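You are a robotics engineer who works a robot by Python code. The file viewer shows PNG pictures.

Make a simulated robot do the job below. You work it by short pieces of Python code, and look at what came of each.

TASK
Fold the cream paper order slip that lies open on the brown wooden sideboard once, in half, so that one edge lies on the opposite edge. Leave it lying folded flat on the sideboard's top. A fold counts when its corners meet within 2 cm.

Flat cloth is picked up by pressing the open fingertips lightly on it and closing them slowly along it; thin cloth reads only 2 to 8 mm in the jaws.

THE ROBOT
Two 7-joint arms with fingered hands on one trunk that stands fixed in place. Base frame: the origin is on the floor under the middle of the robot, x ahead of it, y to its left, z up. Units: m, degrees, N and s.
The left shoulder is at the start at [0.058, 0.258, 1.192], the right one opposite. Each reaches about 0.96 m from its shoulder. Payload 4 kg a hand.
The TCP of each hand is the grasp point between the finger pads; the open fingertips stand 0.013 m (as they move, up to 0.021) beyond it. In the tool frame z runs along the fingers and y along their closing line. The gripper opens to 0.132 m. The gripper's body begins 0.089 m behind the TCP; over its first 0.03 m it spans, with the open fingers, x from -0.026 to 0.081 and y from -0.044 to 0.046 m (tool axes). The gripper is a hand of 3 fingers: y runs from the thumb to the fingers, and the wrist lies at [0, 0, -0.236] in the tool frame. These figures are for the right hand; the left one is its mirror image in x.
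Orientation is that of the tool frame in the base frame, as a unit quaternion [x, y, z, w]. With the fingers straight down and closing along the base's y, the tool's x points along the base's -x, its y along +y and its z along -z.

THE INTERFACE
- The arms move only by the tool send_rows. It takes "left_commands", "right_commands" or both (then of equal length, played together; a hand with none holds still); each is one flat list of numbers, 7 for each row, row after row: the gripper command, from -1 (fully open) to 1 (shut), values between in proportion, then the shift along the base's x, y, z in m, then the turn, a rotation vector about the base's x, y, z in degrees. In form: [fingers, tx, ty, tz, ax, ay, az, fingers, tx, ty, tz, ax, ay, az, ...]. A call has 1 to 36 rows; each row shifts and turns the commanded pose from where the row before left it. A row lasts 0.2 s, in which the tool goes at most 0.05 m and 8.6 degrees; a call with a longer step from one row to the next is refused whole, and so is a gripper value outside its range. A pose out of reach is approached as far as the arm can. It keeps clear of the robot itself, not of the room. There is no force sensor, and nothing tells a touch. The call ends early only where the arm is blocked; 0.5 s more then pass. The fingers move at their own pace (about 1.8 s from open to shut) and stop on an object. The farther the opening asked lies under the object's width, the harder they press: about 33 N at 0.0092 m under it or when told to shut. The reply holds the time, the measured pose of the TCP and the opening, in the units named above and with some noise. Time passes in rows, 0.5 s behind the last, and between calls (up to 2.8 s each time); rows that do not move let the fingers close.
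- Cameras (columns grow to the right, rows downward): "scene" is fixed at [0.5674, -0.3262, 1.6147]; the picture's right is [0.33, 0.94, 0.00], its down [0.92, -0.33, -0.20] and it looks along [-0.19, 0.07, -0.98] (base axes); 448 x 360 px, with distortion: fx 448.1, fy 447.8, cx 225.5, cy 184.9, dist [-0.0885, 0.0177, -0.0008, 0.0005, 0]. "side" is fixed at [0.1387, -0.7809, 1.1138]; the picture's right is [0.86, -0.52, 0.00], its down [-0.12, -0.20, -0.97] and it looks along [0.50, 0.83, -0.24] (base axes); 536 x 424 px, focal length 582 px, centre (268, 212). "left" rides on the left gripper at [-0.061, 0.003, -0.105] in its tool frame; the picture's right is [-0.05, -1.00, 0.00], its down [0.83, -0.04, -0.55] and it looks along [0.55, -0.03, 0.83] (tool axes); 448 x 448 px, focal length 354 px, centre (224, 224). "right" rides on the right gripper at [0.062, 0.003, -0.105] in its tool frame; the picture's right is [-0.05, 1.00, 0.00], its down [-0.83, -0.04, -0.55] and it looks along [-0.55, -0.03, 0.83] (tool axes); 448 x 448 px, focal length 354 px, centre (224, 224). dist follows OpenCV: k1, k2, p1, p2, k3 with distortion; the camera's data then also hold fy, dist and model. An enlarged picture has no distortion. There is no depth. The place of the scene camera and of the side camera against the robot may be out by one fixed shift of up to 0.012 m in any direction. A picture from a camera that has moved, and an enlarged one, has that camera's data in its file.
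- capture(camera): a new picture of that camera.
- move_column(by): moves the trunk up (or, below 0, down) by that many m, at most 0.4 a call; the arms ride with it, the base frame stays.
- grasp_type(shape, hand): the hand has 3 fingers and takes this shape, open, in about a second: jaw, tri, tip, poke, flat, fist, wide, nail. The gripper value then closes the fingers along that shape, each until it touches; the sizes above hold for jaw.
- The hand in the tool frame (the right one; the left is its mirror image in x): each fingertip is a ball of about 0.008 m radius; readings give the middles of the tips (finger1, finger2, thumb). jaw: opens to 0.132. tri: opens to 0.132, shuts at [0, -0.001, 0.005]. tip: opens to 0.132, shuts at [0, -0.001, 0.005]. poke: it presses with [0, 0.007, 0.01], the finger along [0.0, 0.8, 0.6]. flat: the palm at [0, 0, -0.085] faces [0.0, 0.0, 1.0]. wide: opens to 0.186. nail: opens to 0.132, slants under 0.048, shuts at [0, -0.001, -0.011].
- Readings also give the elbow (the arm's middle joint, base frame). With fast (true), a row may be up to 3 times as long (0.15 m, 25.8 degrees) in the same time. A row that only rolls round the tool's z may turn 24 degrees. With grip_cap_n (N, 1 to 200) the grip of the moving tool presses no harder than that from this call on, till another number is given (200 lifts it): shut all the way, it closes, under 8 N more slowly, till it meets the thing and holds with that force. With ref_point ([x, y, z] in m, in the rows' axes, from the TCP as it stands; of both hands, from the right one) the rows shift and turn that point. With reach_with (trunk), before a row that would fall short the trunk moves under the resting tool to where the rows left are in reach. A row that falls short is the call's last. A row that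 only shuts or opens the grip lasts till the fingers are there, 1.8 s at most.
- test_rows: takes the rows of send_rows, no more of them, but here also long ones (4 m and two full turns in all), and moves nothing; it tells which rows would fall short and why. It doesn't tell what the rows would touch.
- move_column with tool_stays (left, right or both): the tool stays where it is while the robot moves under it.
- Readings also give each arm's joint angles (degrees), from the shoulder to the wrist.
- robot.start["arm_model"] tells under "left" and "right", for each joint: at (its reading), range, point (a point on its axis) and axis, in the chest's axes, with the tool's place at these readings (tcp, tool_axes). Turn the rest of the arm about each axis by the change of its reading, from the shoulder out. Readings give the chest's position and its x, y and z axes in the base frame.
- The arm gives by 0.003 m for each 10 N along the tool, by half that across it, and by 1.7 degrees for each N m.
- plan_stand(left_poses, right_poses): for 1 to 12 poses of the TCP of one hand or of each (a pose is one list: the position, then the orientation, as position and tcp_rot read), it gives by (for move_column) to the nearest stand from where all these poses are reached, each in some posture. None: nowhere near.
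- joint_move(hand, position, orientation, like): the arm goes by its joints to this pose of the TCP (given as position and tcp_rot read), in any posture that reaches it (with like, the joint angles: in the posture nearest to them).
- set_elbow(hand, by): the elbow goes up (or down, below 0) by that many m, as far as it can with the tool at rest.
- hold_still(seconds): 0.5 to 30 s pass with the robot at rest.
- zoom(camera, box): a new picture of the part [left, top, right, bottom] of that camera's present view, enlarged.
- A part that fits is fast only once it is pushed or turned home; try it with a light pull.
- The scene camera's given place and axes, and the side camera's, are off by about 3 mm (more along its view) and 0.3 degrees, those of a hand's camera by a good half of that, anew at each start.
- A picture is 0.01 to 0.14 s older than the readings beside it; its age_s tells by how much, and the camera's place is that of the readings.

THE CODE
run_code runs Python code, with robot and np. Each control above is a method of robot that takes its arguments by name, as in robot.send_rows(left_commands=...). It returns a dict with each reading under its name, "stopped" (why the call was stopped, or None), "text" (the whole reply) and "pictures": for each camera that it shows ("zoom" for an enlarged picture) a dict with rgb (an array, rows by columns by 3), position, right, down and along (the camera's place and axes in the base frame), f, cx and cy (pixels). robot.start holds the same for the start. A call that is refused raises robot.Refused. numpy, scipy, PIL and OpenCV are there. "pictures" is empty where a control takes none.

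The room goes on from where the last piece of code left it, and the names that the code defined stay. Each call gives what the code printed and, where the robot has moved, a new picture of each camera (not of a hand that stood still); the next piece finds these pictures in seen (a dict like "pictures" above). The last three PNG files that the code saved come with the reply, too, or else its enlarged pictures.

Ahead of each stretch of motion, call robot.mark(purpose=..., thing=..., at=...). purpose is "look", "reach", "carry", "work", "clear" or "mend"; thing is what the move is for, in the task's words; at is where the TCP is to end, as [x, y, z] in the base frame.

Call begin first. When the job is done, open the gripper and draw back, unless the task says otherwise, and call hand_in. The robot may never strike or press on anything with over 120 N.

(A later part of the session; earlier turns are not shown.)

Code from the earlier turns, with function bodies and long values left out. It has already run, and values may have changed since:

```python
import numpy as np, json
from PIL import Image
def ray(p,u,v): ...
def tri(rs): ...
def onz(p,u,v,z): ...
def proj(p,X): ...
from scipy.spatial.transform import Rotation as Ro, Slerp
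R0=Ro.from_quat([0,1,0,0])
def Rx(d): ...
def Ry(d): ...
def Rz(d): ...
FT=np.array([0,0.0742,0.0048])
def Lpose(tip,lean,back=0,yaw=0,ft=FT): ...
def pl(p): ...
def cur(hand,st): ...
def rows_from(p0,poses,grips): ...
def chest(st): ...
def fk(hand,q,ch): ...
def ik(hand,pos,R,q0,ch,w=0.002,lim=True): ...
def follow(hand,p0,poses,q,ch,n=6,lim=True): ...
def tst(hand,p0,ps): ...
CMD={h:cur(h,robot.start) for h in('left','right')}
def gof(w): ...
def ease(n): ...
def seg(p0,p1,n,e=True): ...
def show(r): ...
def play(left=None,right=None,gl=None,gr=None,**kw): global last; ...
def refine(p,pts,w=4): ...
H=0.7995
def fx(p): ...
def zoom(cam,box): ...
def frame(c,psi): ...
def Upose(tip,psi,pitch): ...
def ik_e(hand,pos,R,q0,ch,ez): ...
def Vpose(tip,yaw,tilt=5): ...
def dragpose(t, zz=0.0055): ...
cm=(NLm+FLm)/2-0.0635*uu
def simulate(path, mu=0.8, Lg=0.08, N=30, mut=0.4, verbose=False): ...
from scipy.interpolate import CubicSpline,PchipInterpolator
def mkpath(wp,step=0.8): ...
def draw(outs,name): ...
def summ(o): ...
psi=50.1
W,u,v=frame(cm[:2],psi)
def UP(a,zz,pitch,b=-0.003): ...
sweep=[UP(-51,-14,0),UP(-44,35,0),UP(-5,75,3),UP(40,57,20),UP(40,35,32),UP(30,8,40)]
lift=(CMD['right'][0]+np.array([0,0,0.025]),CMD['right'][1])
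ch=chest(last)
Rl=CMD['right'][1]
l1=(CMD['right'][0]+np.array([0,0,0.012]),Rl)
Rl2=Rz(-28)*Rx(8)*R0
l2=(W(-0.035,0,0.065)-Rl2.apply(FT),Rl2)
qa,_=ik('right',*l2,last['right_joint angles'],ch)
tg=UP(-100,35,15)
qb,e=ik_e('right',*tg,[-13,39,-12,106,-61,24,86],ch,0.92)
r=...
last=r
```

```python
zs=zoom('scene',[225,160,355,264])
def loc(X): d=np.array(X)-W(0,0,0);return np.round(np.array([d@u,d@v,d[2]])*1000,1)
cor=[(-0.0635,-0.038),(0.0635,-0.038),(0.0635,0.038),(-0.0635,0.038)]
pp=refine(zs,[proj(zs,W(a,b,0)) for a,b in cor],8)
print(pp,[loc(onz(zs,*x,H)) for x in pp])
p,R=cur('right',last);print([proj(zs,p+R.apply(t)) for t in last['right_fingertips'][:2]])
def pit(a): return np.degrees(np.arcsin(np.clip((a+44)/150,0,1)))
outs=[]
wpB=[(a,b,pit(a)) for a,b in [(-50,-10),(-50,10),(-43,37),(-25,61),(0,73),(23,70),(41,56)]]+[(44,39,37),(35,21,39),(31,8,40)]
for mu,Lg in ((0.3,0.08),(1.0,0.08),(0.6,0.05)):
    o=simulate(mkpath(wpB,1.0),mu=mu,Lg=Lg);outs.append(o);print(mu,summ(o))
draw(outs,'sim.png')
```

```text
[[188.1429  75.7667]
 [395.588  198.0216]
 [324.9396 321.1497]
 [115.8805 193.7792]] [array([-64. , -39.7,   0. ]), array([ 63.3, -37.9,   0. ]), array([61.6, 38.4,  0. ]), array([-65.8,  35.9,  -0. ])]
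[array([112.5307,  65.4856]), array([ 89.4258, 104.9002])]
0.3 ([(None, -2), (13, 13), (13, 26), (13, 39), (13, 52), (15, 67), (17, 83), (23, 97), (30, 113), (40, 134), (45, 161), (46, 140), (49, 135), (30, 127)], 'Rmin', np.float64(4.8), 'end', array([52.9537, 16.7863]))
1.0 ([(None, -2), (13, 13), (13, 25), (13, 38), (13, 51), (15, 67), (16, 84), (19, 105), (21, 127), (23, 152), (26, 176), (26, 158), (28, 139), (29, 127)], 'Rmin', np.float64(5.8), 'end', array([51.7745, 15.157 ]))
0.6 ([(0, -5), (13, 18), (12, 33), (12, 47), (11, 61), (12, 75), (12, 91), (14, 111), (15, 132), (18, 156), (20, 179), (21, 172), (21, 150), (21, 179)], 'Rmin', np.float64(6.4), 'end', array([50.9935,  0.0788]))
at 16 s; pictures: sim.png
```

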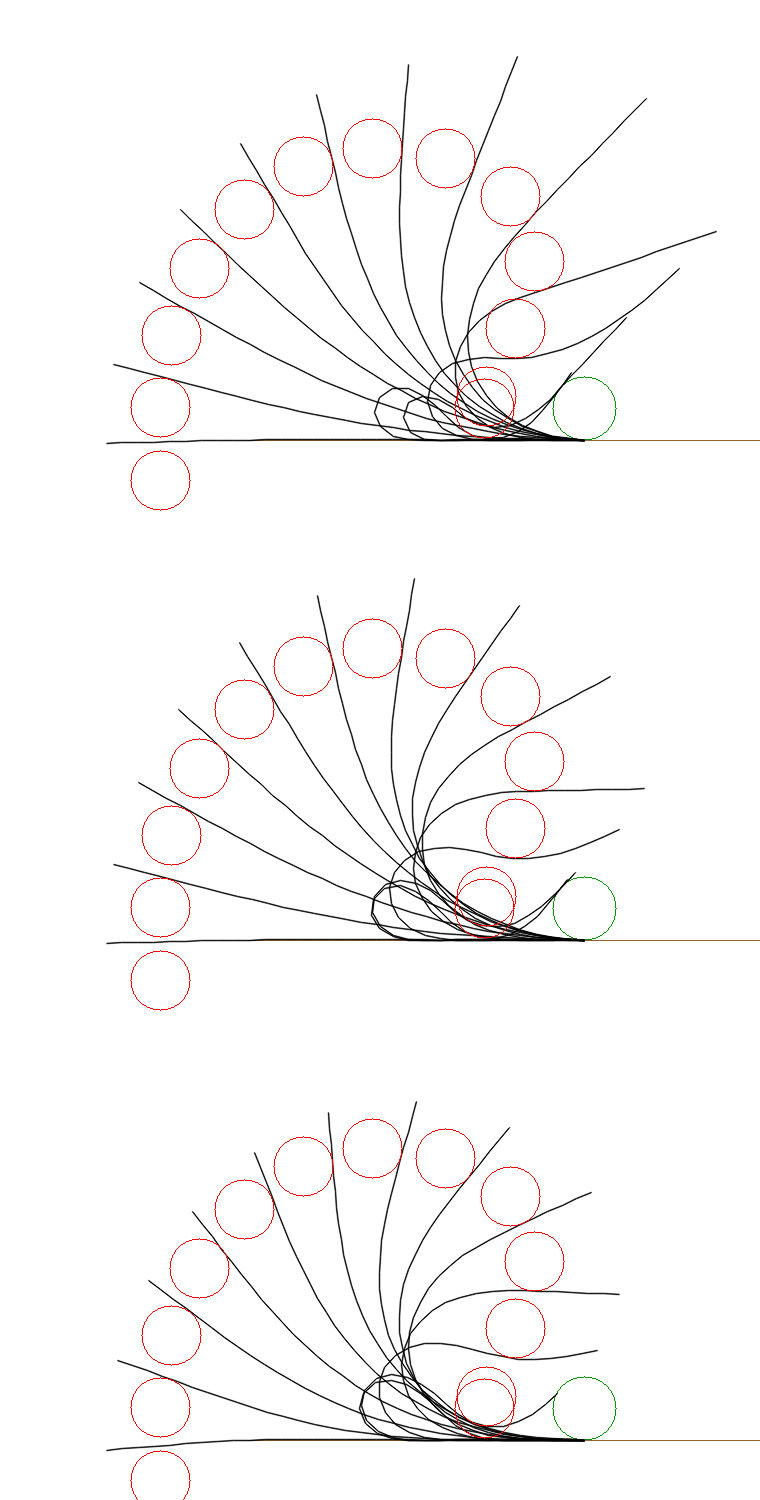

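```python
cm=W(-0.0010,-0.0006,0);psi=49.2;W,u,v=frame(cm[:2],psi)
def tipof(P): return P[0]+P[1].apply(FT)
def spline(P0,poses,n,e=True):
    allp=[P0]+list(poses);T=np.array([tipof(p) for p in allp]);Rs=Ro.concatenate([p[1] for p in allp])
    d=np.linalg.norm(np.diff(T,axis=0),axis=1)+0.08*np.array([(Rs[i+1]*Rs[i].inv()).magnitude() for i in range(len(allp)-1)])+1e-6
    s=np.r_[0,np.cumsum(d)];f=PchipInterpolator(s,T);sl=Slerp(s,Rs)
    ts=np.minimum((ease(n) if e else np.linspace(0,1,n+1)[1:])*s[-1],s[-1])
    return [(f(t)-sl(t).apply(FT),sl(t)) for t in ts]
def steps(h,ps):
    a=np.array(rows_from(CMD[h],ps,[0]*len(ps))).reshape(-1,7);return np.linalg.norm(a[:,1:4],axis=1).max(),np.linalg.norm(a[:,4:],axis=1).max()
LY=-44
def LP(a,zz,b=0,lean=55): return Lpose(W(a/1000,b/1000,zz/1000),lean,yaw=LY)
lps=spline(CMD['left'],[LP(66,50),LP(56,20)],14)
rps=spline(CMD['right'],[UP(-92,-4,4),UP(-80,-17,0),UP(-52,-17,0)],14)
print(steps('left',lps),steps('right',rps))
print(tst('left',CMD['left'],lps+[LP(56,6)]))
wpB=[(a,b,pit(a)) for a,b in [(-50,-10),(-50,10),(-43,37),(-25,61),(0,73),(23,70),(41,56)]]+[(44,39,37),(35,21,39),(31,8,40)]
print(tst('right',CMD['right'],rps+[UP(*w) for w in wpB]+[UP(0,8,50,0.026),UP(0,8,50,-0.026)]))
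```

```text
(np.float64(0.02017042807693824), np.float64(6.707455073377894)) (np.float64(0.009464273256342571), np.float64(1.8957717229267617))
every row is in reach
every row is in reach
at 16 s; pictures: scene, side
```

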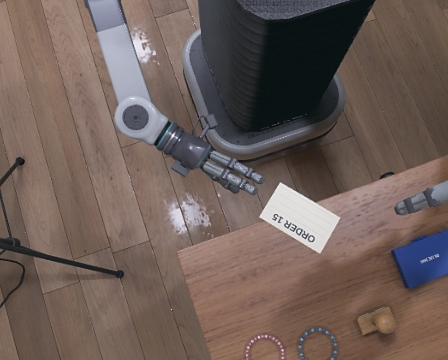

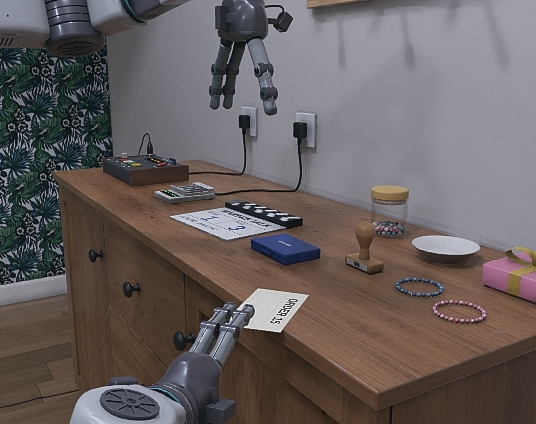

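```python
rps=spline(CMD['right'],[UP(-94,0,5),UP(-82,-17,0)],14)
robot.mark(purpose='reach',thing='order slip (hold its far end, get under its near end)',at=lps[-1][0].tolist())
r=play(left=lps,right=rps)
z=zoom('side',[200,230,340,340])
```

```text
t 19.6; stopped None; 
left pos [0.5307, -0.1554, 0.8846] err mm [-0.9  0.7  1.6] rot err [-0.09  0.34  0.28] open 0.1318 q [70.0, -3.9, -63.1, 34.3, -74.6, 92.7, -102.6]
   tips tool [[-0.012, 0.0742, 0.0048], [0.0118, 0.0743, 0.0048], [0.0001, -0.0752, 0.0045]] base [[0.5657, -0.1359, 0.8208], [0.5485, -0.1194, 0.8208], [0.4986, -0.1891, 0.9439]]
right pos [0.4467, -0.2184, 0.7089] err mm [-1.7  0.9  0.6] rot err [0.25 0.15 0.13] open 0.1314 q [-17.7, 6.0, 6.0, 84.7, -56.4, 55.2, 51.9]
   tips tool [[0.0119, 0.074, 0.0053], [-0.0124, 0.0748, 0.0052], [0.0003, -0.0754, 0.0038]] base [[0.4431, -0.2063, 0.783], [0.459, -0.2247, 0.7836], [0.4492, -0.2154, 0.6335]]
at 20 s; pictures: scene, right, left, side, 095_zoom.png
```

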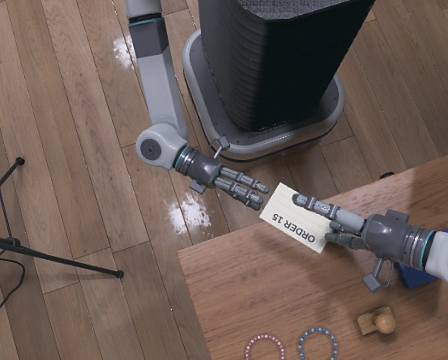

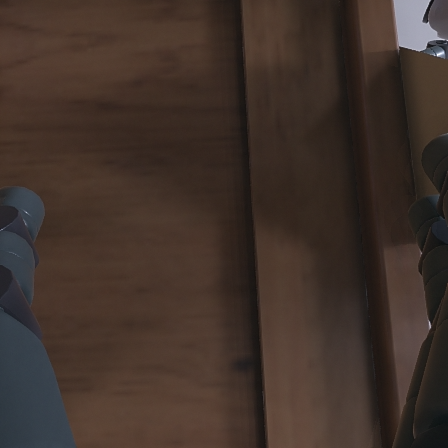

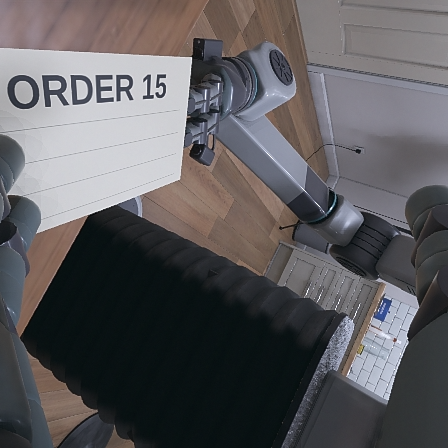

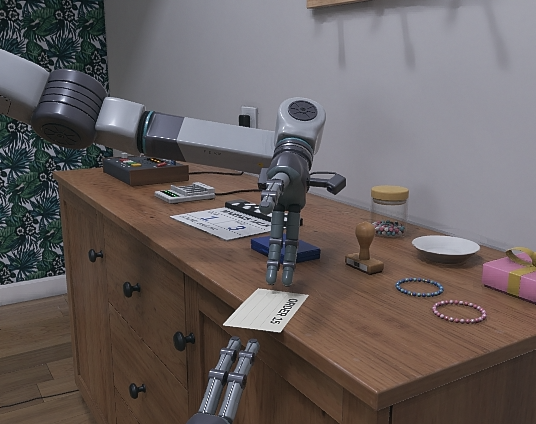

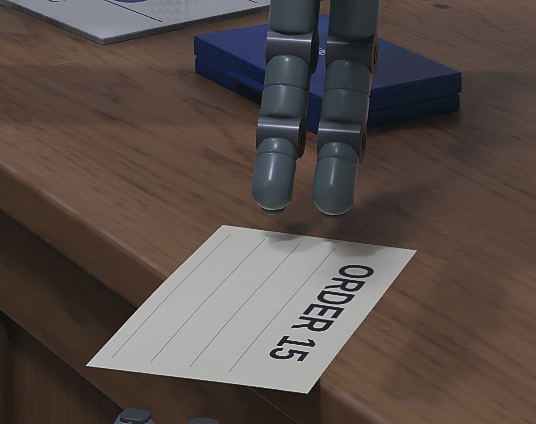

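```python
def tips(h,r=None):
    r=r or last;p,R=cur(h,r);return p+R.apply(np.array(r[h+'_fingertips']))
print([proj(z,t) for t in tips('left')[:2]],[loc(t) for t in tips('left')],[loc(t) for t in tips('right')])
print([proj(z,W(a,b,0)) for a,b in cor])
robot.mark(purpose='work',thing='order slip (hold its far end down)',at=LP(56.5,5)[0].tolist())
r=play(left=spline(CMD['left'],[LP(56.5,5)],5),right=spline(CMD['right'],[UP(-51,-17,0)],5))
print([loc(t) for t in tips('left')],[loc(t) for t in tips('right')])
z=zoom('side',[210,250,330,360])
```

```text
[array([333.7504, 192.5961]), array([270.3581, 187.6784])] [array([56.5, 10.5, 21.3]), array([ 54.3, -13.2,  21.3]), array([-29. ,   6.9, 144.4])] [array([-82.3, -16.4, -16.5]), array([-82.3,   7.9, -15.9]), array([ -83.6,   -5.5, -166. ])]
[array([ 87.6173, 360.7177]), array([215.3821, 225.8794]), array([410.4846, 249.0888]), array([311.1266, 392.1746])]
t 21.0; stopped None; 
left pos [0.531, -0.1538, 0.8713] err mm [-1.   2.   3.3] rot err [ 0.03 -0.05  0.19] open 0.1316 q [69.6, -4.4, -63.6, 32.5, -74.8, 92.3, -104.3]
   tips tool [[-0.012, 0.0721, 0.0064], [0.0122, 0.0719, 0.0061], [0.0001, -0.0752, 0.0045]] base [[0.5647, -0.136, 0.8086], [0.5473, -0.1192, 0.8089], [0.4985, -0.1875, 0.9303]]
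right pos [0.4711, -0.1988, 0.7096] err mm [-0.8  0.3  1.3] rot err [0.32 0.12 0.16] open 0.1314 q [-14.3, 5.3, 3.8, 83.0, -57.4, 52.8, 52.3]
   tips tool [[0.0119, 0.074, 0.0053], [-0.0124, 0.0748, 0.0052], [0.0003, -0.0754, 0.0038]] base [[0.4675, -0.1868, 0.7837], [0.4833, -0.2052, 0.7843], [0.4736, -0.1957, 0.6342]]
[array([55.7,  9.9,  9.1]), array([ 53.5, -14.2,   9.4]), array([-28.1,   5.6, 130.8])] [array([-51.1, -15.2, -15.8]), array([-51.1,   9.1, -15.2]), array([ -52.2,   -4.5, -165.3])]
at 21 s; pictures: scene, right, left, side, 098_zoom.png
```

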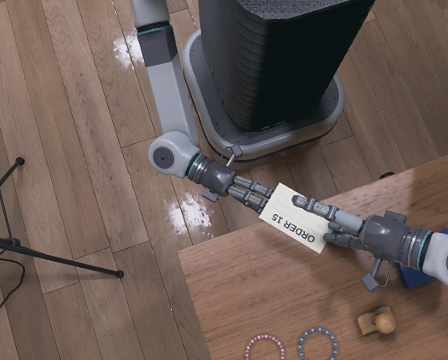

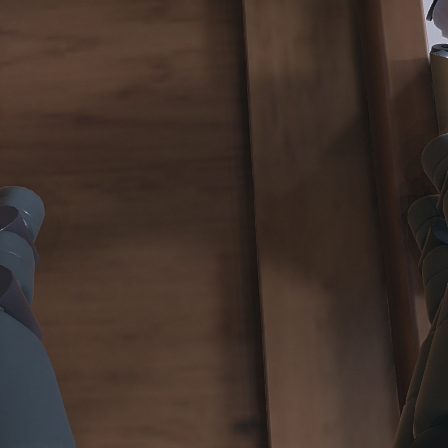

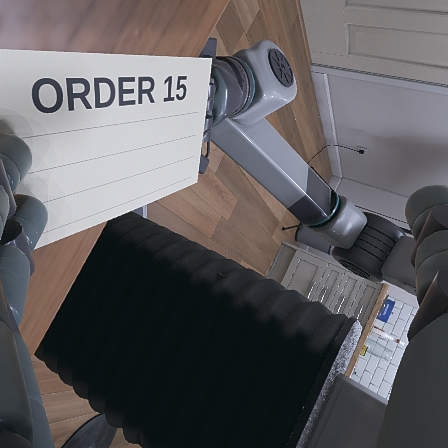

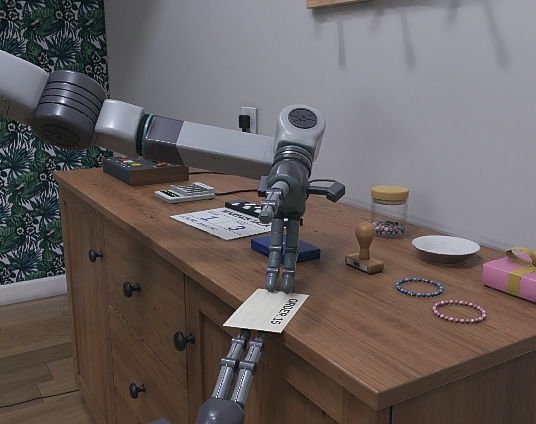

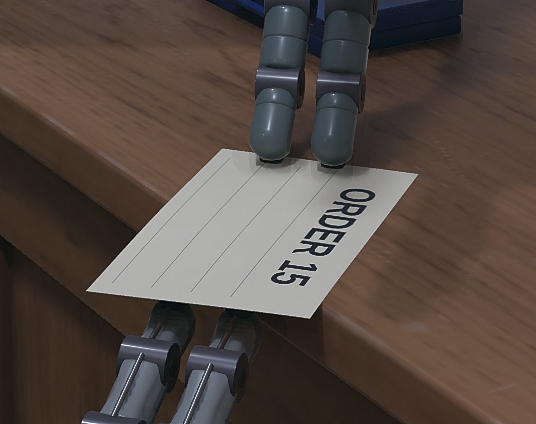

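```python
print(loc(onz(z,272,163,H)),loc(onz(z,332,169,H)),loc(onz(z,224,149,H)),loc(onz(z,418.5,174,H)))
way=[UP(-51,-8,0),UP(-50,10,0),UP(-43,37,pit(-43)),UP(-25,61,pit(-25),-0.002),UP(0,73,pit(0),-0.002),UP(14,73,pit(14),-0.002)]
ps=spline(CMD['right'],way,14);print(steps('right',ps))
robot.mark(purpose='work',thing='order slip (fold the near end over)',at=UP(31,8,40)[0].tolist())
r=play(right=ps)
print([loc(t) for t in tips('left')],[loc(t) for t in tips('right')])
z=zoom('side',[200,210,340,340])
```

```text
[ 56.4 -13.3   0. ] [57.6  9.5  0. ] [ 64.4 -34.8   0. ] [62.6 40.9  0. ]
(np.float64(0.012870934831730007), np.float64(3.135331603272968))
t 24.3; stopped None; 
left pos [0.5303, -0.1558, 0.8735] err mm [-1.7 -0.   5.5] rot err [ 0.17 -0.1   0.21] open 0.1317 q [69.8, -4.4, -63.6, 32.7, -74.8, 92.4, -103.9]
   tips tool [[-0.0119, 0.0749, 0.0055], [0.0124, 0.0736, 0.0056], [0.0001, -0.0752, 0.0045]] base [[0.5656, -0.1361, 0.8091], [0.5475, -0.1199, 0.8101], [0.4977, -0.1897, 0.9324]]
right pos [0.5003, -0.176, 0.8074] err mm [ 0.  -0.1  1.5] rot err [ 0.24 -0.13 -0.1 ] open 0.1314 q [-13.5, 35.3, -6.5, 111.4, -97.2, 27.2, 120.6]
   tips tool [[0.0119, 0.074, 0.0053], [-0.0124, 0.0748, 0.0052], [0.0003, -0.0754, 0.0038]] base [[0.5178, -0.1454, 0.8738], [0.5338, -0.1637, 0.8745], [0.4808, -0.1922, 0.7363]]
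[array([56.3, 10.6,  9.6]), array([ 53.2, -13.6,  10.6]), array([-30.1,   6.8, 132.9])] [array([ 14. , -13.6,  74.3]), array([14.2, 10.7, 75. ]), array([-44.5,  -2.4, -63.2])]
at 24 s; pictures: scene, right, side, 101_zoom.png
```

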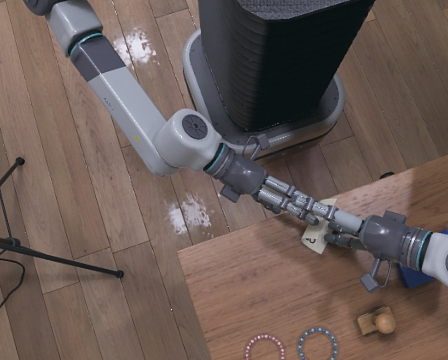

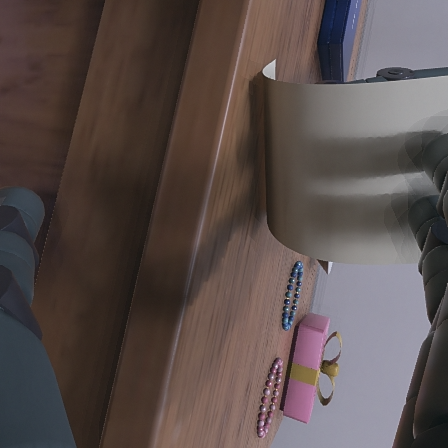

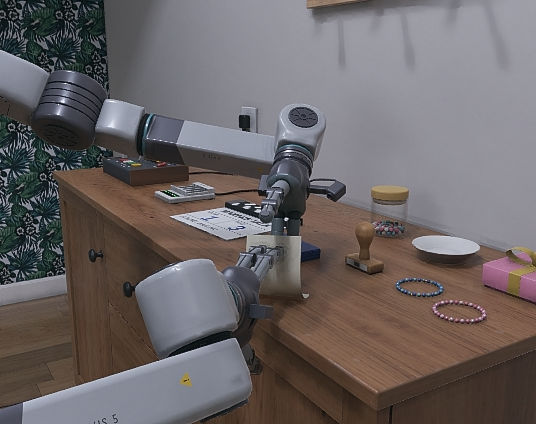

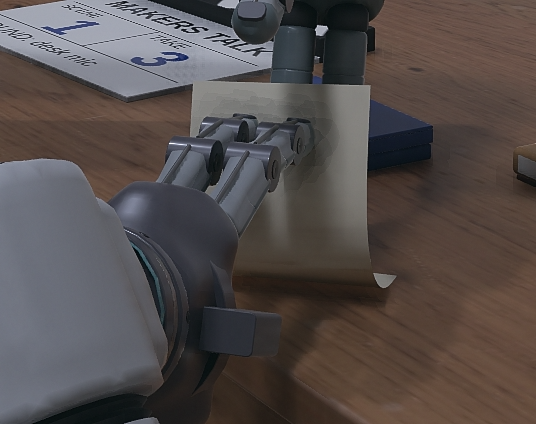

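```python
print('FL corner',loc(onz(z,397,275,H)))
print(last['chest position'],last['chest axes'])
pl_=robot.capture(camera='left')['pictures']['left']
Image.fromarray(pl_['rgb']).resize((896,896),Image.LANCZOS).save('l.png')
zs=zoom('scene',[280,180,370,260])
Image.fromarray(zs['rgb']).save('s.png')
print([proj(zs,W(a,b,0)) for a,b in cor])
```

```text
FL corner [65.9 40.8  0. ]
[0.0211, -0.0011, 1.1966] [[0.9892, 0.0001, -0.1469], [0.0001, 1.0, 0.0013], [0.1469, -0.0013, 0.9891]]
[array([17.2038, 11.9004]), array([289.8374, 162.2279]), array([204.8634, 324.8033]), array([-70.9178, 169.455 ])]
at 24 s; pictures: l.png, s.png
```

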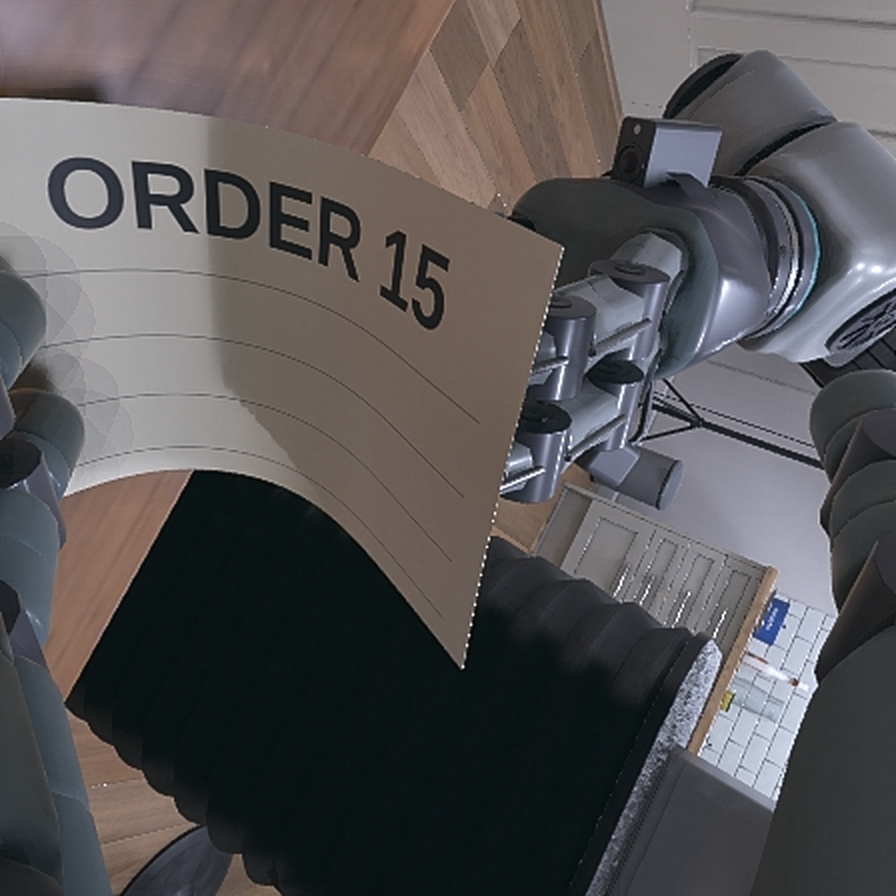

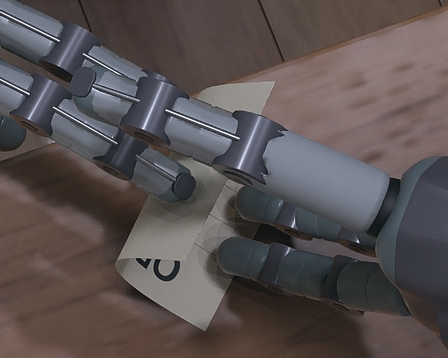

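```python
a=tri([ray(pl_,281.5,122.5),ray(z,370,86)]);b=tri([ray(pl_,231.5,334),ray(z,193,82),ray(zs,275,80)])
print(loc(a[0]),a[1],loc(b[0]),b[1],loc(onz(zs,206,331,H)))
for o in outs:
    k=np.argmin([np.hypot(x[1][0]-14,x[1][1]-73) for x in o]);print(o[k][1],o[k][0][-1],o[k][2])
```

```text
[30.4 36.9 94.3] [np.float64(9.553515747348888e-05), np.float64(9.553515747351131e-05)] [ 30.3 -39.8  89.8] [np.float64(0.0006558247256181543), np.float64(0.0005959532941468264), np.float64(0.0009501969415137666)] [65.  39.9  0. ]
[13.4671 71.865  22.5301] [26.8367 95.988 ] 26.887500000000003
[13.4671 71.865  22.5301] [28.6624 87.3849] 19.91666666666667
[13.4671 71.865  22.5301] [27.5032 81.6171] 14.9375
at 24 s; pictures: none, as the robot has not moved
```

```python
way=[UP(27,68,pit(27),-0.001),UP(42,55,pit(42),0.0),UP(45,39,37,0.001),UP(39,27,38.5,0.001)]
ps=spline(CMD['right'],way,9);print(steps('right',ps))
r=play(right=ps,left=[LP(56.5,2.5)])
print([loc(t) for t in tips('left')],[loc(t) for t in tips('right')])
z=zoom('side',[240,240,330,320]);zs=zoom('scene',[280,180,370,260])
```

```text
(np.float64(0.008327712082565388), np.float64(2.7260379886646637))
t 26.6; stopped None; 
left pos [0.5316, -0.1538, 0.8726] err mm [-0.4  2.   7.1] rot err [ 0.52 -0.19  0.28] open 0.1317 q [70.0, -4.5, -63.8, 32.6, -75.0, 92.3, -103.8]
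   tips tool [[-0.0124, 0.074, 0.0053], [0.0124, 0.0736, 0.0056], [0.0001, -0.0752, 0.0045]] base [[0.5671, -0.1343, 0.8092], [0.5489, -0.1175, 0.8095], [0.499, -0.1881, 0.9312]]
right pos [0.5076, -0.1727, 0.7725] err mm [-0.8  0.1  1.1] rot err [0.37 0.21 0.03] open 0.1314 q [-4.0, 37.2, -9.0, 111.9, -122.5, 43.4, 148.7]
   tips tool [[0.0119, 0.074, 0.0053], [-0.0124, 0.0748, 0.0052], [0.0003, -0.0754, 0.0038]] base [[0.538, -0.1312, 0.8273], [0.5542, -0.1493, 0.8278], [0.4739, -0.2008, 0.7111]]
[array([58.7, 10.1,  9.7]), array([ 55.8, -14.5,  10. ]), array([-28.1,   6.4, 131.7])] [array([ 38.6, -11.2,  27.8]), array([39. , 13.1, 28.3]), array([-55.4,  -0.4, -88.4])]
at 27 s; pictures: scene, right, side, 106_zoom.png, 107_zoom.png
```

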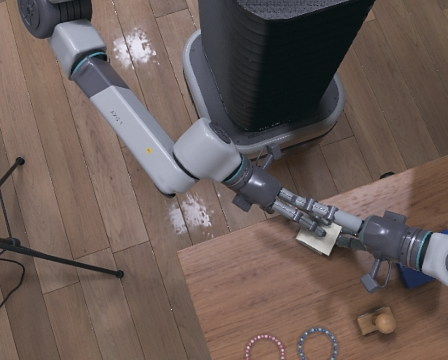

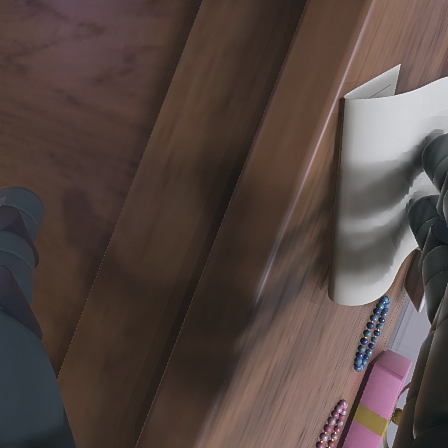

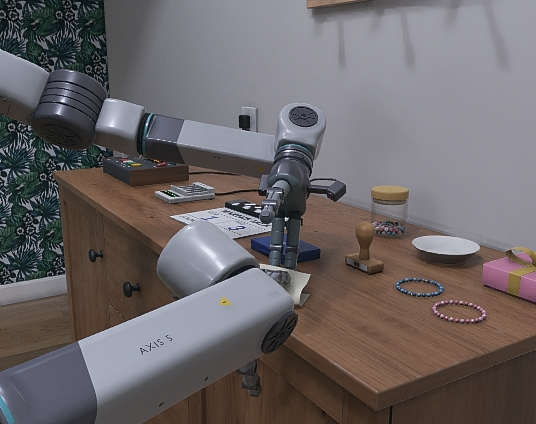

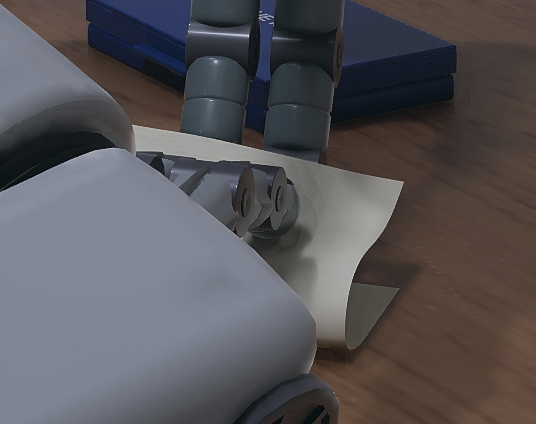

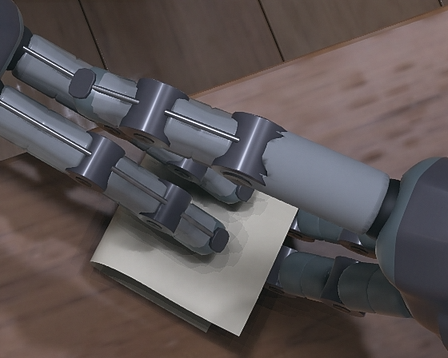

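```python
pr=seen['right']
a=tri([ray(z,404,181),ray(zs,240,335)]);print('flap far',loc(a[0]),a[1])
print('bottom far',loc(onz(z,400,288,H)),loc(onz(zs,207,332,H)),'bottom near',loc(onz(pr,401,64,H)))
print('flap edge pts',loc(onz(zs,298,208,a[0][2])),loc(onz(z,135,126,a[0][2])))
print('loop tip far',loc(onz(zs,90,262,H+0.012)),'loop line',loc(onz(zs,118,206,H+0.012)))
# far edge profile seen by the side camera, on the plane of the far edge
def onv(p,x,y,vv):
    o,d=ray(p,x,y);t=((W(0,vv/1000,0)-o)@v)/(d@v);return loc(o+t*d)
vf=loc(a[0])[1]
prof=np.array([onv(z,x,y,vf) for x,y in [(404,181),(395,208),(383,232),(366,254),(354,275),(347,305),(345,330),(347,345),(353,349),(362,343),(380,317),(400,288)]]);print(prof)
pl_=robot.capture(camera='left')['pictures']['left']
Image.fromarray(pl_['rgb']).resize((896,896),Image.LANCZOS).save('l.png')
zr=zoom('right',[300,40,448,330]);Image.fromarray(zr['rgb']).save('r.png')
```

```text
flap far [72.9 39.5 27.6] [np.float64(0.0006632501511354489), np.float64(0.0006632501511354824)]
bottom far [66.  41.3  0. ] [65.6 40.1  0. ] bottom near [ 69.4 -32.2   0. ]
flap edge pts [ 70.1 -16.7  27.6] [ 93.7 -42.6  27.6]
loop tip far [10.3 40.4 12. ] loop line [ 9.6 15.  12. ]
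[[75.6 39.5 26.6]
 [66.  39.5 22.3]
 [53.3 39.5 20.1]
 [35.7 39.5 20.5]
 [23.8 39.5 19.2]
 [17.3 39.5 13.7]
 [15.6 39.5  7.6]
 [17.8 39.5  2.7]
 [23.9 39.5 -0.8]
 [33.  39.5 -2.8]
 [51.6 39.5 -2.9]
 [73.2 39.5 -3. ]]
at 27 s; pictures: l.png, r.png
```

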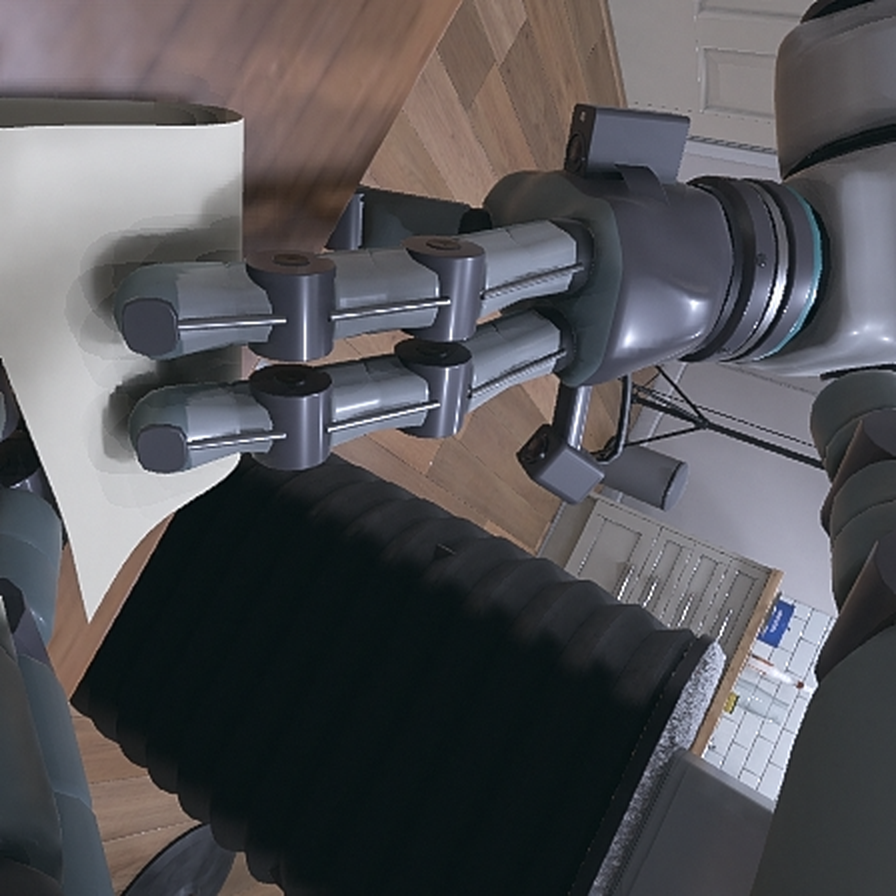

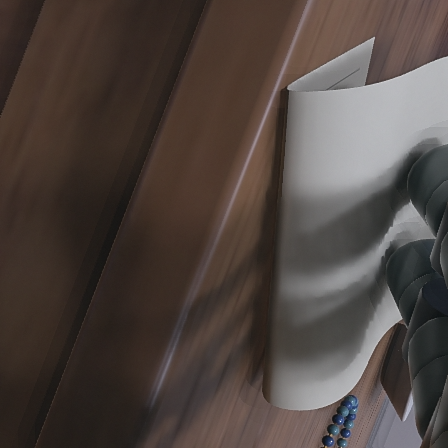

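```python
def plane(p,a,b):
    o,d1=ray(p,*a);_,d2=ray(p,*b);n=np.cross(d1,d2);return o,n/np.linalg.norm(n)
def hit(r,pn): o,d=r;return o+d*((pn[0]-o)@pn[1])/(d@pn[1])
rn=ray(pl_,44.5,311)
ps_=plane(z,(135,126),(404,181));pc_=plane(zs,(298,208),(240,335))
print('near corner',loc(hit(rn,ps_)),loc(hit(rn,pc_)))
for x,y in((240,335),(270,269),(298,208)): print(loc(hit(ray(zs,x,y),ps_)))
print([proj(pl_,t)*2 for t in tips('right')[:2]],[proj(zs,t) for t in tips('right')[:2]])
# bottom near corner with the right camera, checked on the fingertips
print([proj(pr,t) for t in tips('right')[:2]],pr['position'],loc(pr['position']))
for dz in(-0.001,0,0.001): print(loc(onz(zr,374,37.5,H+dz)),loc(onz(zr,406,417,H+dz)))
```

```text
near corner [ 66.8 -34.4  37.4] [ 67.3 -33.3  38.5]
[72.8 38.8 27.8]
[70.7 10.9 31.4]
[ 68.9 -15.1  34.6]
[array([183.4899, 427.8071]), array([172.7377, 305.3747])] [array([220.6204, 180.4559]), array([193.6   , 234.3225])]
[array([447.7382, 155.6619]), array([429.9952, 218.3401])] [ 0.4086 -0.1782  0.8398] [-90.  -60.2  40.3]
[ 72.1 -31.6  -1. ] [962.7 890.4  -1. ]
[ 68.2 -32.3   0. ] [937.3 867.4   0. ]
[ 64.3 -33.    1. ] [911.8 844.4   1. ]
at 27 s; pictures: none, as the robot has not moved
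```

```python
wpC=[(a,b,pit(a)) for a,b in [(-50,-10),(-50,10),(-43,36),(-25,58),(0,69),(23,66),(40,54)]]+[(43,39,37),(37.5,28,38.5),(32.5,17,39),(31,7.5,40)]
o=simulate(mkpath(wpC,1.0),mu=1.0,Lg=0.08)
for x in o[-26::2]+[o[-1]]:
    P=x[0];d=np.diff(P,axis=0);th=np.unwrap(np.arctan2(d[:,1],-d[:,0]));k=np.degrees(np.diff(th))
    k2=k[1:]+k[:-1]
    print(np.round(x[1],1),'sc',round(x[2]),'loop deg/8mm',round(k2.max()),'reverse',round(k2.min()),'max th',round(np.degrees(th.max())),'end',round(np.degrees(th[-1])))
draw([o[-36:]],'sim.png')
```

```text
[39.4 31.2 38.2] sc 29 loop deg/8mm 42 reverse -11 max th 187 end 159
[38.2 29.4 38.4] sc 30 loop deg/8mm 44 reverse -12 max th 189 end 157
[37.3 27.6 38.5] sc 30 loop deg/8mm 46 reverse -14 max th 191 end 155
[36.4 25.7 38.6] sc 30 loop deg/8mm 49 reverse -15 max th 194 end 153
[35.4 23.9 38.7] sc 30 loop deg/8mm 52 reverse -17 max th 196 end 150
[34.5 22.1 38.8] sc 30 loop deg/8mm 54 reverse -19 max th 199 end 148
[33.6 20.3 38.8] sc 30 loop deg/8mm 57 reverse -21 max th 202 end 145
[32.9 18.4 38.9] sc 30 loop deg/8mm 60 reverse -23 max th 206 end 142
[32.4 16.5 39. ] sc 31 loop deg/8mm 63 reverse -25 max th 209 end 138
[32.  14.6 39.2] sc 31 loop deg/8mm 66 reverse -27 max th 213 end 136
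[31.6 12.6 39.4] sc 31 loop deg/8mm 69 reverse -31 max th 216 end 135
[31.3 10.6 39.6] sc 31 loop deg/8mm 72 reverse -35 max th 221 end 133
[31.1  8.5 39.9] sc 31 loop deg/8mm 77 reverse -36 max th 223 end 128
[31.   7.5 40. ] sc 30 loop deg/8mm 81 reverse -37 max th 224 end 126
at 27 s; pictures: sim.png
```

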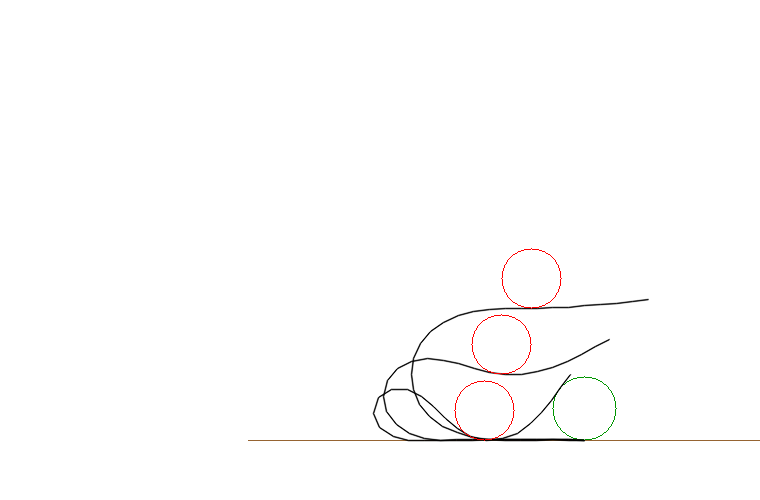

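```python
ps=spline(CMD['right'],[UP(33.5,16,39.5,0.002),UP(32.3,4.2,40,0.002)],6)
r=play(right=ps,left=[LP(56.5,3.5)])
print([loc(t) for t in tips('left')],[loc(t) for t in tips('right')])
z=zoom('side',[250,255,330,320]);zs=zoom('scene',[280,190,360,265]);zr=zoom('right',[330,40,448,330])
```

```text
t 28.3; stopped None; 
left pos [0.5312, -0.154, 0.8729] err mm [-0.8  1.8  6.4] rot err [ 0.31 -0.44  0.21] open 0.1318 q [69.9, -4.3, -63.7, 33.1, -75.0, 92.2, -103.7]
   tips tool [[-0.0124, 0.074, 0.0053], [0.0119, 0.0746, 0.0053], [0.0001, -0.0752, 0.0045]] base [[0.567, -0.1347, 0.8096], [0.5497, -0.1177, 0.8091], [0.4983, -0.1881, 0.9315]]
right pos [0.504, -0.1793, 0.7517] err mm [ 1.1 -0.4  1.8] rot err [ 0.43 -0.22  0.01] open 0.1314 q [-5.0, 37.2, -9.4, 110.0, -121.9, 42.1, 146.7]
   tips tool [[0.0116, 0.0767, 0.004], [-0.0122, 0.0765, 0.0038], [0.0003, -0.0754, 0.0038]] base [[0.5358, -0.1367, 0.8083], [0.5512, -0.1549, 0.8082], [0.4696, -0.2084, 0.6911]]
[array([58.3, 10.4, 10.1]), array([ 56.3, -13.8,   9.6]), array([-28.6,   5.9, 132. ])] [array([33.4, -8.4,  8.8]), array([33.1, 15.4,  8.7]), array([ -63.6,    2.5, -108.4])]
at 28 s; pictures: scene, right, side, 112_zoom.png, 113_zoom.png, 114_zoom.png
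```

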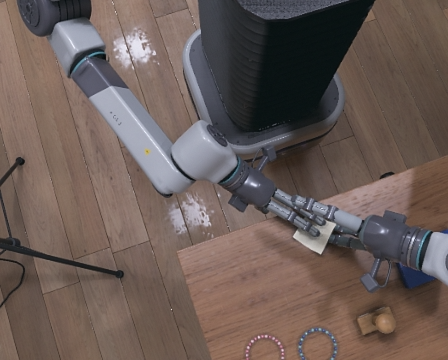

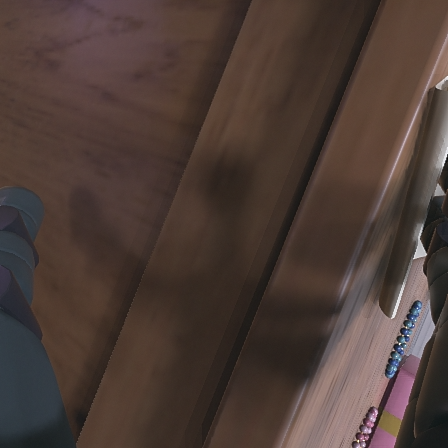

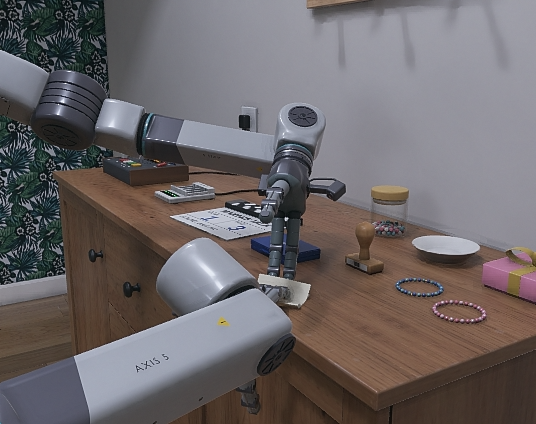

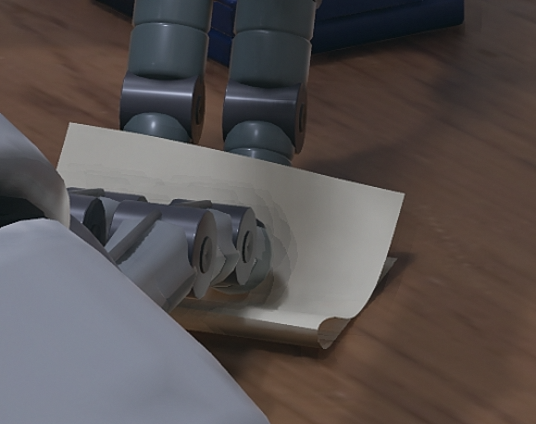

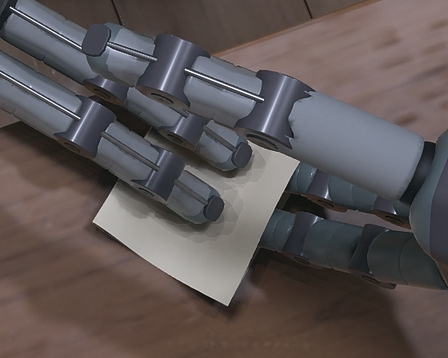

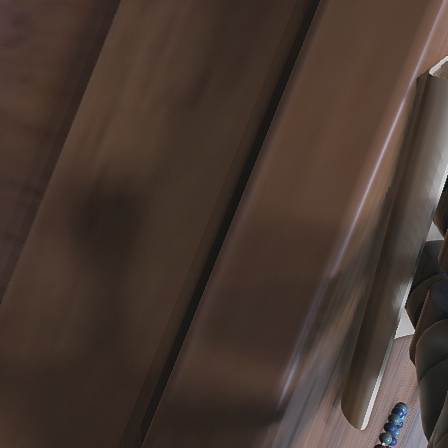

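```python
robot.mark(purpose='work',thing='order slip (move the holding fingers from under the flap onto it)',at=LP(56,5)[0].tolist())
ps=[LP(56.5,7),LP(57,10)]+spline(LP(57,10),[LP(68,11.5),LP(78,18)],4)
r=play(left=ps)
print([loc(t) for t in tips('left')],[loc(t) for t in tips('right')])
z=zoom('side',[250,260,330,320]);zs=zoom('scene',[280,190,360,265])
```

```text
t 30.1; stopped None; 
left pos [0.5457, -0.1403, 0.8838] err mm [-2.6  1.4  2.8] rot err [-0.11  0.29  0.19] open 0.132 q [71.8, -4.6, -63.1, 29.2, -74.0, 94.6, -105.8]
   tips tool [[-0.0124, 0.074, 0.0053], [0.0119, 0.0746, 0.0053], [0.0001, -0.0752, 0.0045]] base [[0.5807, -0.1215, 0.8199], [0.5634, -0.1044, 0.8195], [0.5135, -0.1739, 0.943]]
right pos [0.503, -0.1783, 0.7544] err mm [0.1 0.6 4.5] rot err [ 0.72 -0.47 -0.02] open 0.1311 q [-5.1, 37.2, -9.3, 110.2, -121.8, 41.9, 146.6]
   tips tool [[0.0122, 0.0746, 0.0051], [-0.0118, 0.0752, 0.0056], [0.0003, -0.0754, 0.0038]] base [[0.5339, -0.1359, 0.8091], [0.5501, -0.1535, 0.8091], [0.4688, -0.2071, 0.6936]]
[array([77.3,  9.4, 20.4]), array([ 75.3, -14.8,  20. ]), array([ -7.8,   5.1, 143.5])] [array([ 32.4, -10.4,   9.6]), array([33.2, 13.6,  9.6]), array([ -63.3,    1. , -105.9])]
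at 30 s; pictures: scene, left, side, 117_zoom.png, 118_zoom.png
```

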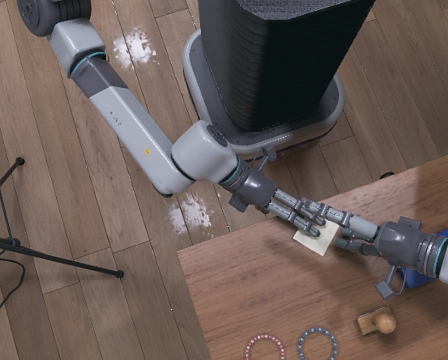

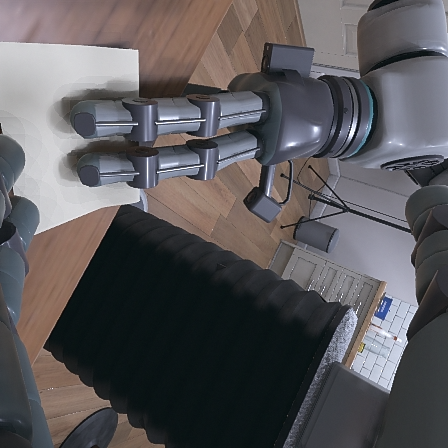

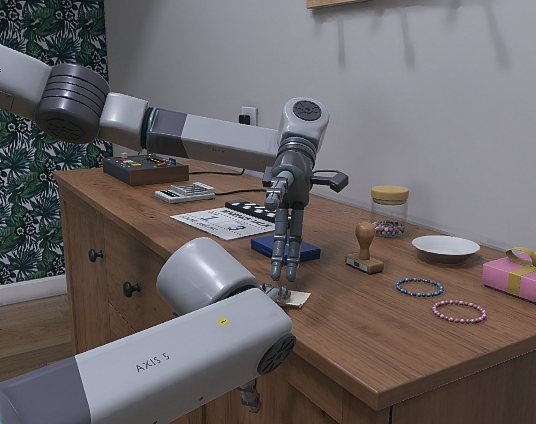

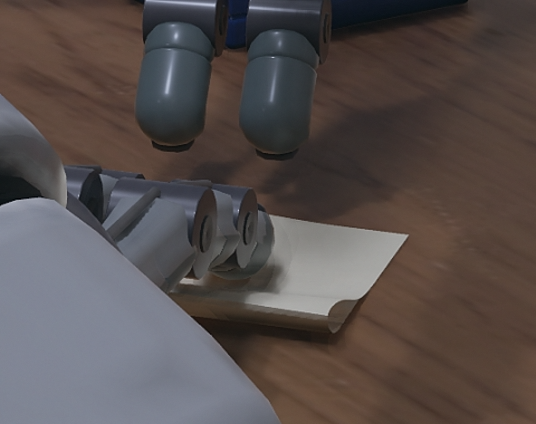

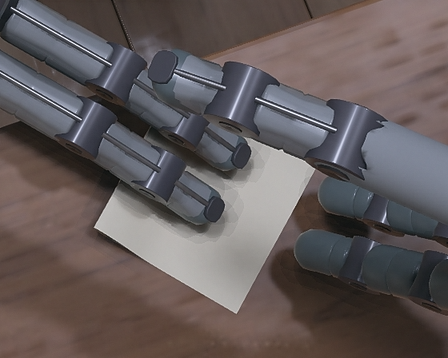

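```python
a=tri([ray(z,409,235),ray(zs,236,313)]);print('flap far',loc(a[0]),a[1])
print('edge',loc(onz(zs,316,162,a[0][2])),'loop',loc(onz(zs,94,229,H+0.004)),loc(onz(zs,121,178,H+0.004)),loc(onz(zs,151,126,H+0.004)))
pl_=seen['left'];print('loop by left cam',loc(onz(pl_,138.5,50,H+0.004)),loc(onz(pl_,139.5,200,H+0.004)))
print([onv(z,x,y,41) for x,y in[(360,298),(342,301),(329,315),(331,333),(338,332)]])
zz_=zoom('side',[285,285,320,312])
```

```text
flap far [68.6 41.7  0.5] [np.float64(0.0005693047800588856), np.float64(0.0005693047800589412)]
edge [ 69.  -25.    0.5] loop [ 6.9 40.3  4. ] [ 6.7 18.1  4. ] [ 7.4 -5.2  4. ]
loop by left cam [ 1.3 41.2  4. ] [  1.8 -36.9   4. ]
[array([32.4, 41. ,  0.3]), array([17.9, 41. ,  5.4]), array([ 7.9, 41. ,  6.4]), array([ 9.7, 41. ,  1.9]), array([15.1, 41. , -0.1])]
at 30 s; pictures: 120_zoom.png
```

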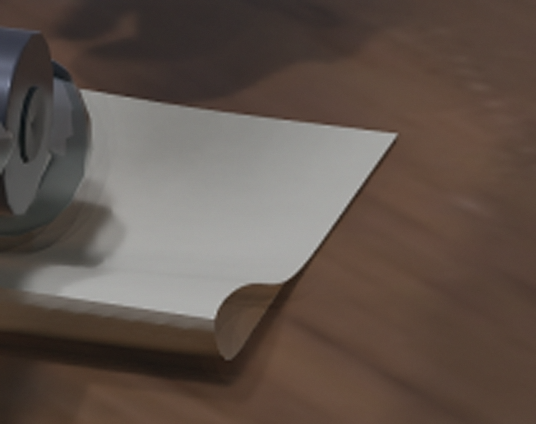

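```python
r=play(left=spline(CMD['left'],[LP(66,17,3),LP(58,13,4),LP(57,6.5,4)],6))
print([loc(t) for t in tips('left')])
robot.mark(purpose='work',thing='order slip (crease the fold)',at=UP(6,3,42,0.003)[0].tolist())
ps=[UP(32.3,8,40,0.002),UP(31,11.5,40,0.002)]+spline(UP(31,11.5,40,0.002),[UP(18,12,41,0.003),UP(10,11,42,0.003),UP(6.5,7.5,42,0.003)],6)+[UP(6,5,42,0.003),UP(6,3,42,0.003),UP(6,3,42,0.003)]
r=play(right=ps)
print([loc(t) for t in tips('left')],[loc(t) for t in tips('right')])
z=zoom('side',[250,260,330,320]);zs=zoom('scene',[270,185,350,260])
```

```text
t 31.9; stopped None; 
left pos [0.5339, -0.1579, 0.8731] err mm [-1.1  0.6  3.6] rot err [0.09 0.1  0.23] open 0.132 q [70.3, -5.2, -63.7, 31.1, -74.6, 92.5, -104.6]
   tips tool [[-0.0122, 0.0735, 0.0065], [0.0125, 0.0744, 0.0052], [0.0001, -0.0752, 0.0045]] base [[0.5681, -0.1396, 0.8091], [0.5513, -0.1214, 0.8092], [0.5015, -0.1917, 0.9321]]
right pos [0.5028, -0.1785, 0.7548] err mm [-0.1  0.4  4.9] rot err [ 0.66 -0.6   0.03] open 0.1319 q [-5.2, 37.2, -9.2, 110.1, -121.6, 41.8, 146.5]
   tips tool [[0.0124, 0.0744, 0.0063], [-0.0119, 0.074, 0.0049], [0.0003, -0.0754, 0.0038]] base [[0.534, -0.1353, 0.8086], [0.5488, -0.1546, 0.8091], [0.4688, -0.2074, 0.6939]]
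[array([55.9, 14.9,  9.6]), array([55.1, -9.9,  9.7]), array([-28.5,  10.8, 132.6])]
t 34.6; stopped None; 
left pos [0.5334, -0.1577, 0.8734] err mm [-1.6  0.8  3.9] rot err [-0.11  0.29  0.19] open 0.1319 q [70.1, -5.5, -63.7, 30.5, -74.4, 92.5, -105.0]
   tips tool [[-0.0124, 0.0738, 0.0045], [0.0122, 0.073, 0.006], [0.0001, -0.0752, 0.0045]] base [[0.5688, -0.1385, 0.8101], [0.5499, -0.1227, 0.81], [0.5012, -0.1913, 0.9326]]
right pos [0.4835, -0.1974, 0.7535] err mm [1.2 0.6 2.9] rot err [ 0.4  -0.61  0.13] open 0.132 q [-9.0, 40.6, -6.9, 112.6, -120.6, 42.2, 147.5]
   tips tool [[0.0114, 0.0771, 0.0041], [-0.0112, 0.0762, 0.0037], [0.0003, -0.0754, 0.0038]] base [[0.5167, -0.1534, 0.8087], [0.5309, -0.171, 0.8083], [0.4479, -0.228, 0.6943]]
[array([57.1, 14.5, 10.6]), array([53.1, -9.9, 10.5]), array([-28.5,  10.3, 133.1])] [array([ 8. , -8.3,  9.2]), array([ 7.2, 14.3,  8.8]), array([ -92.8,    3.2, -105.2])]
at 35 s; pictures: scene, right, left, side, 123_zoom.png, 124_zoom.png
```

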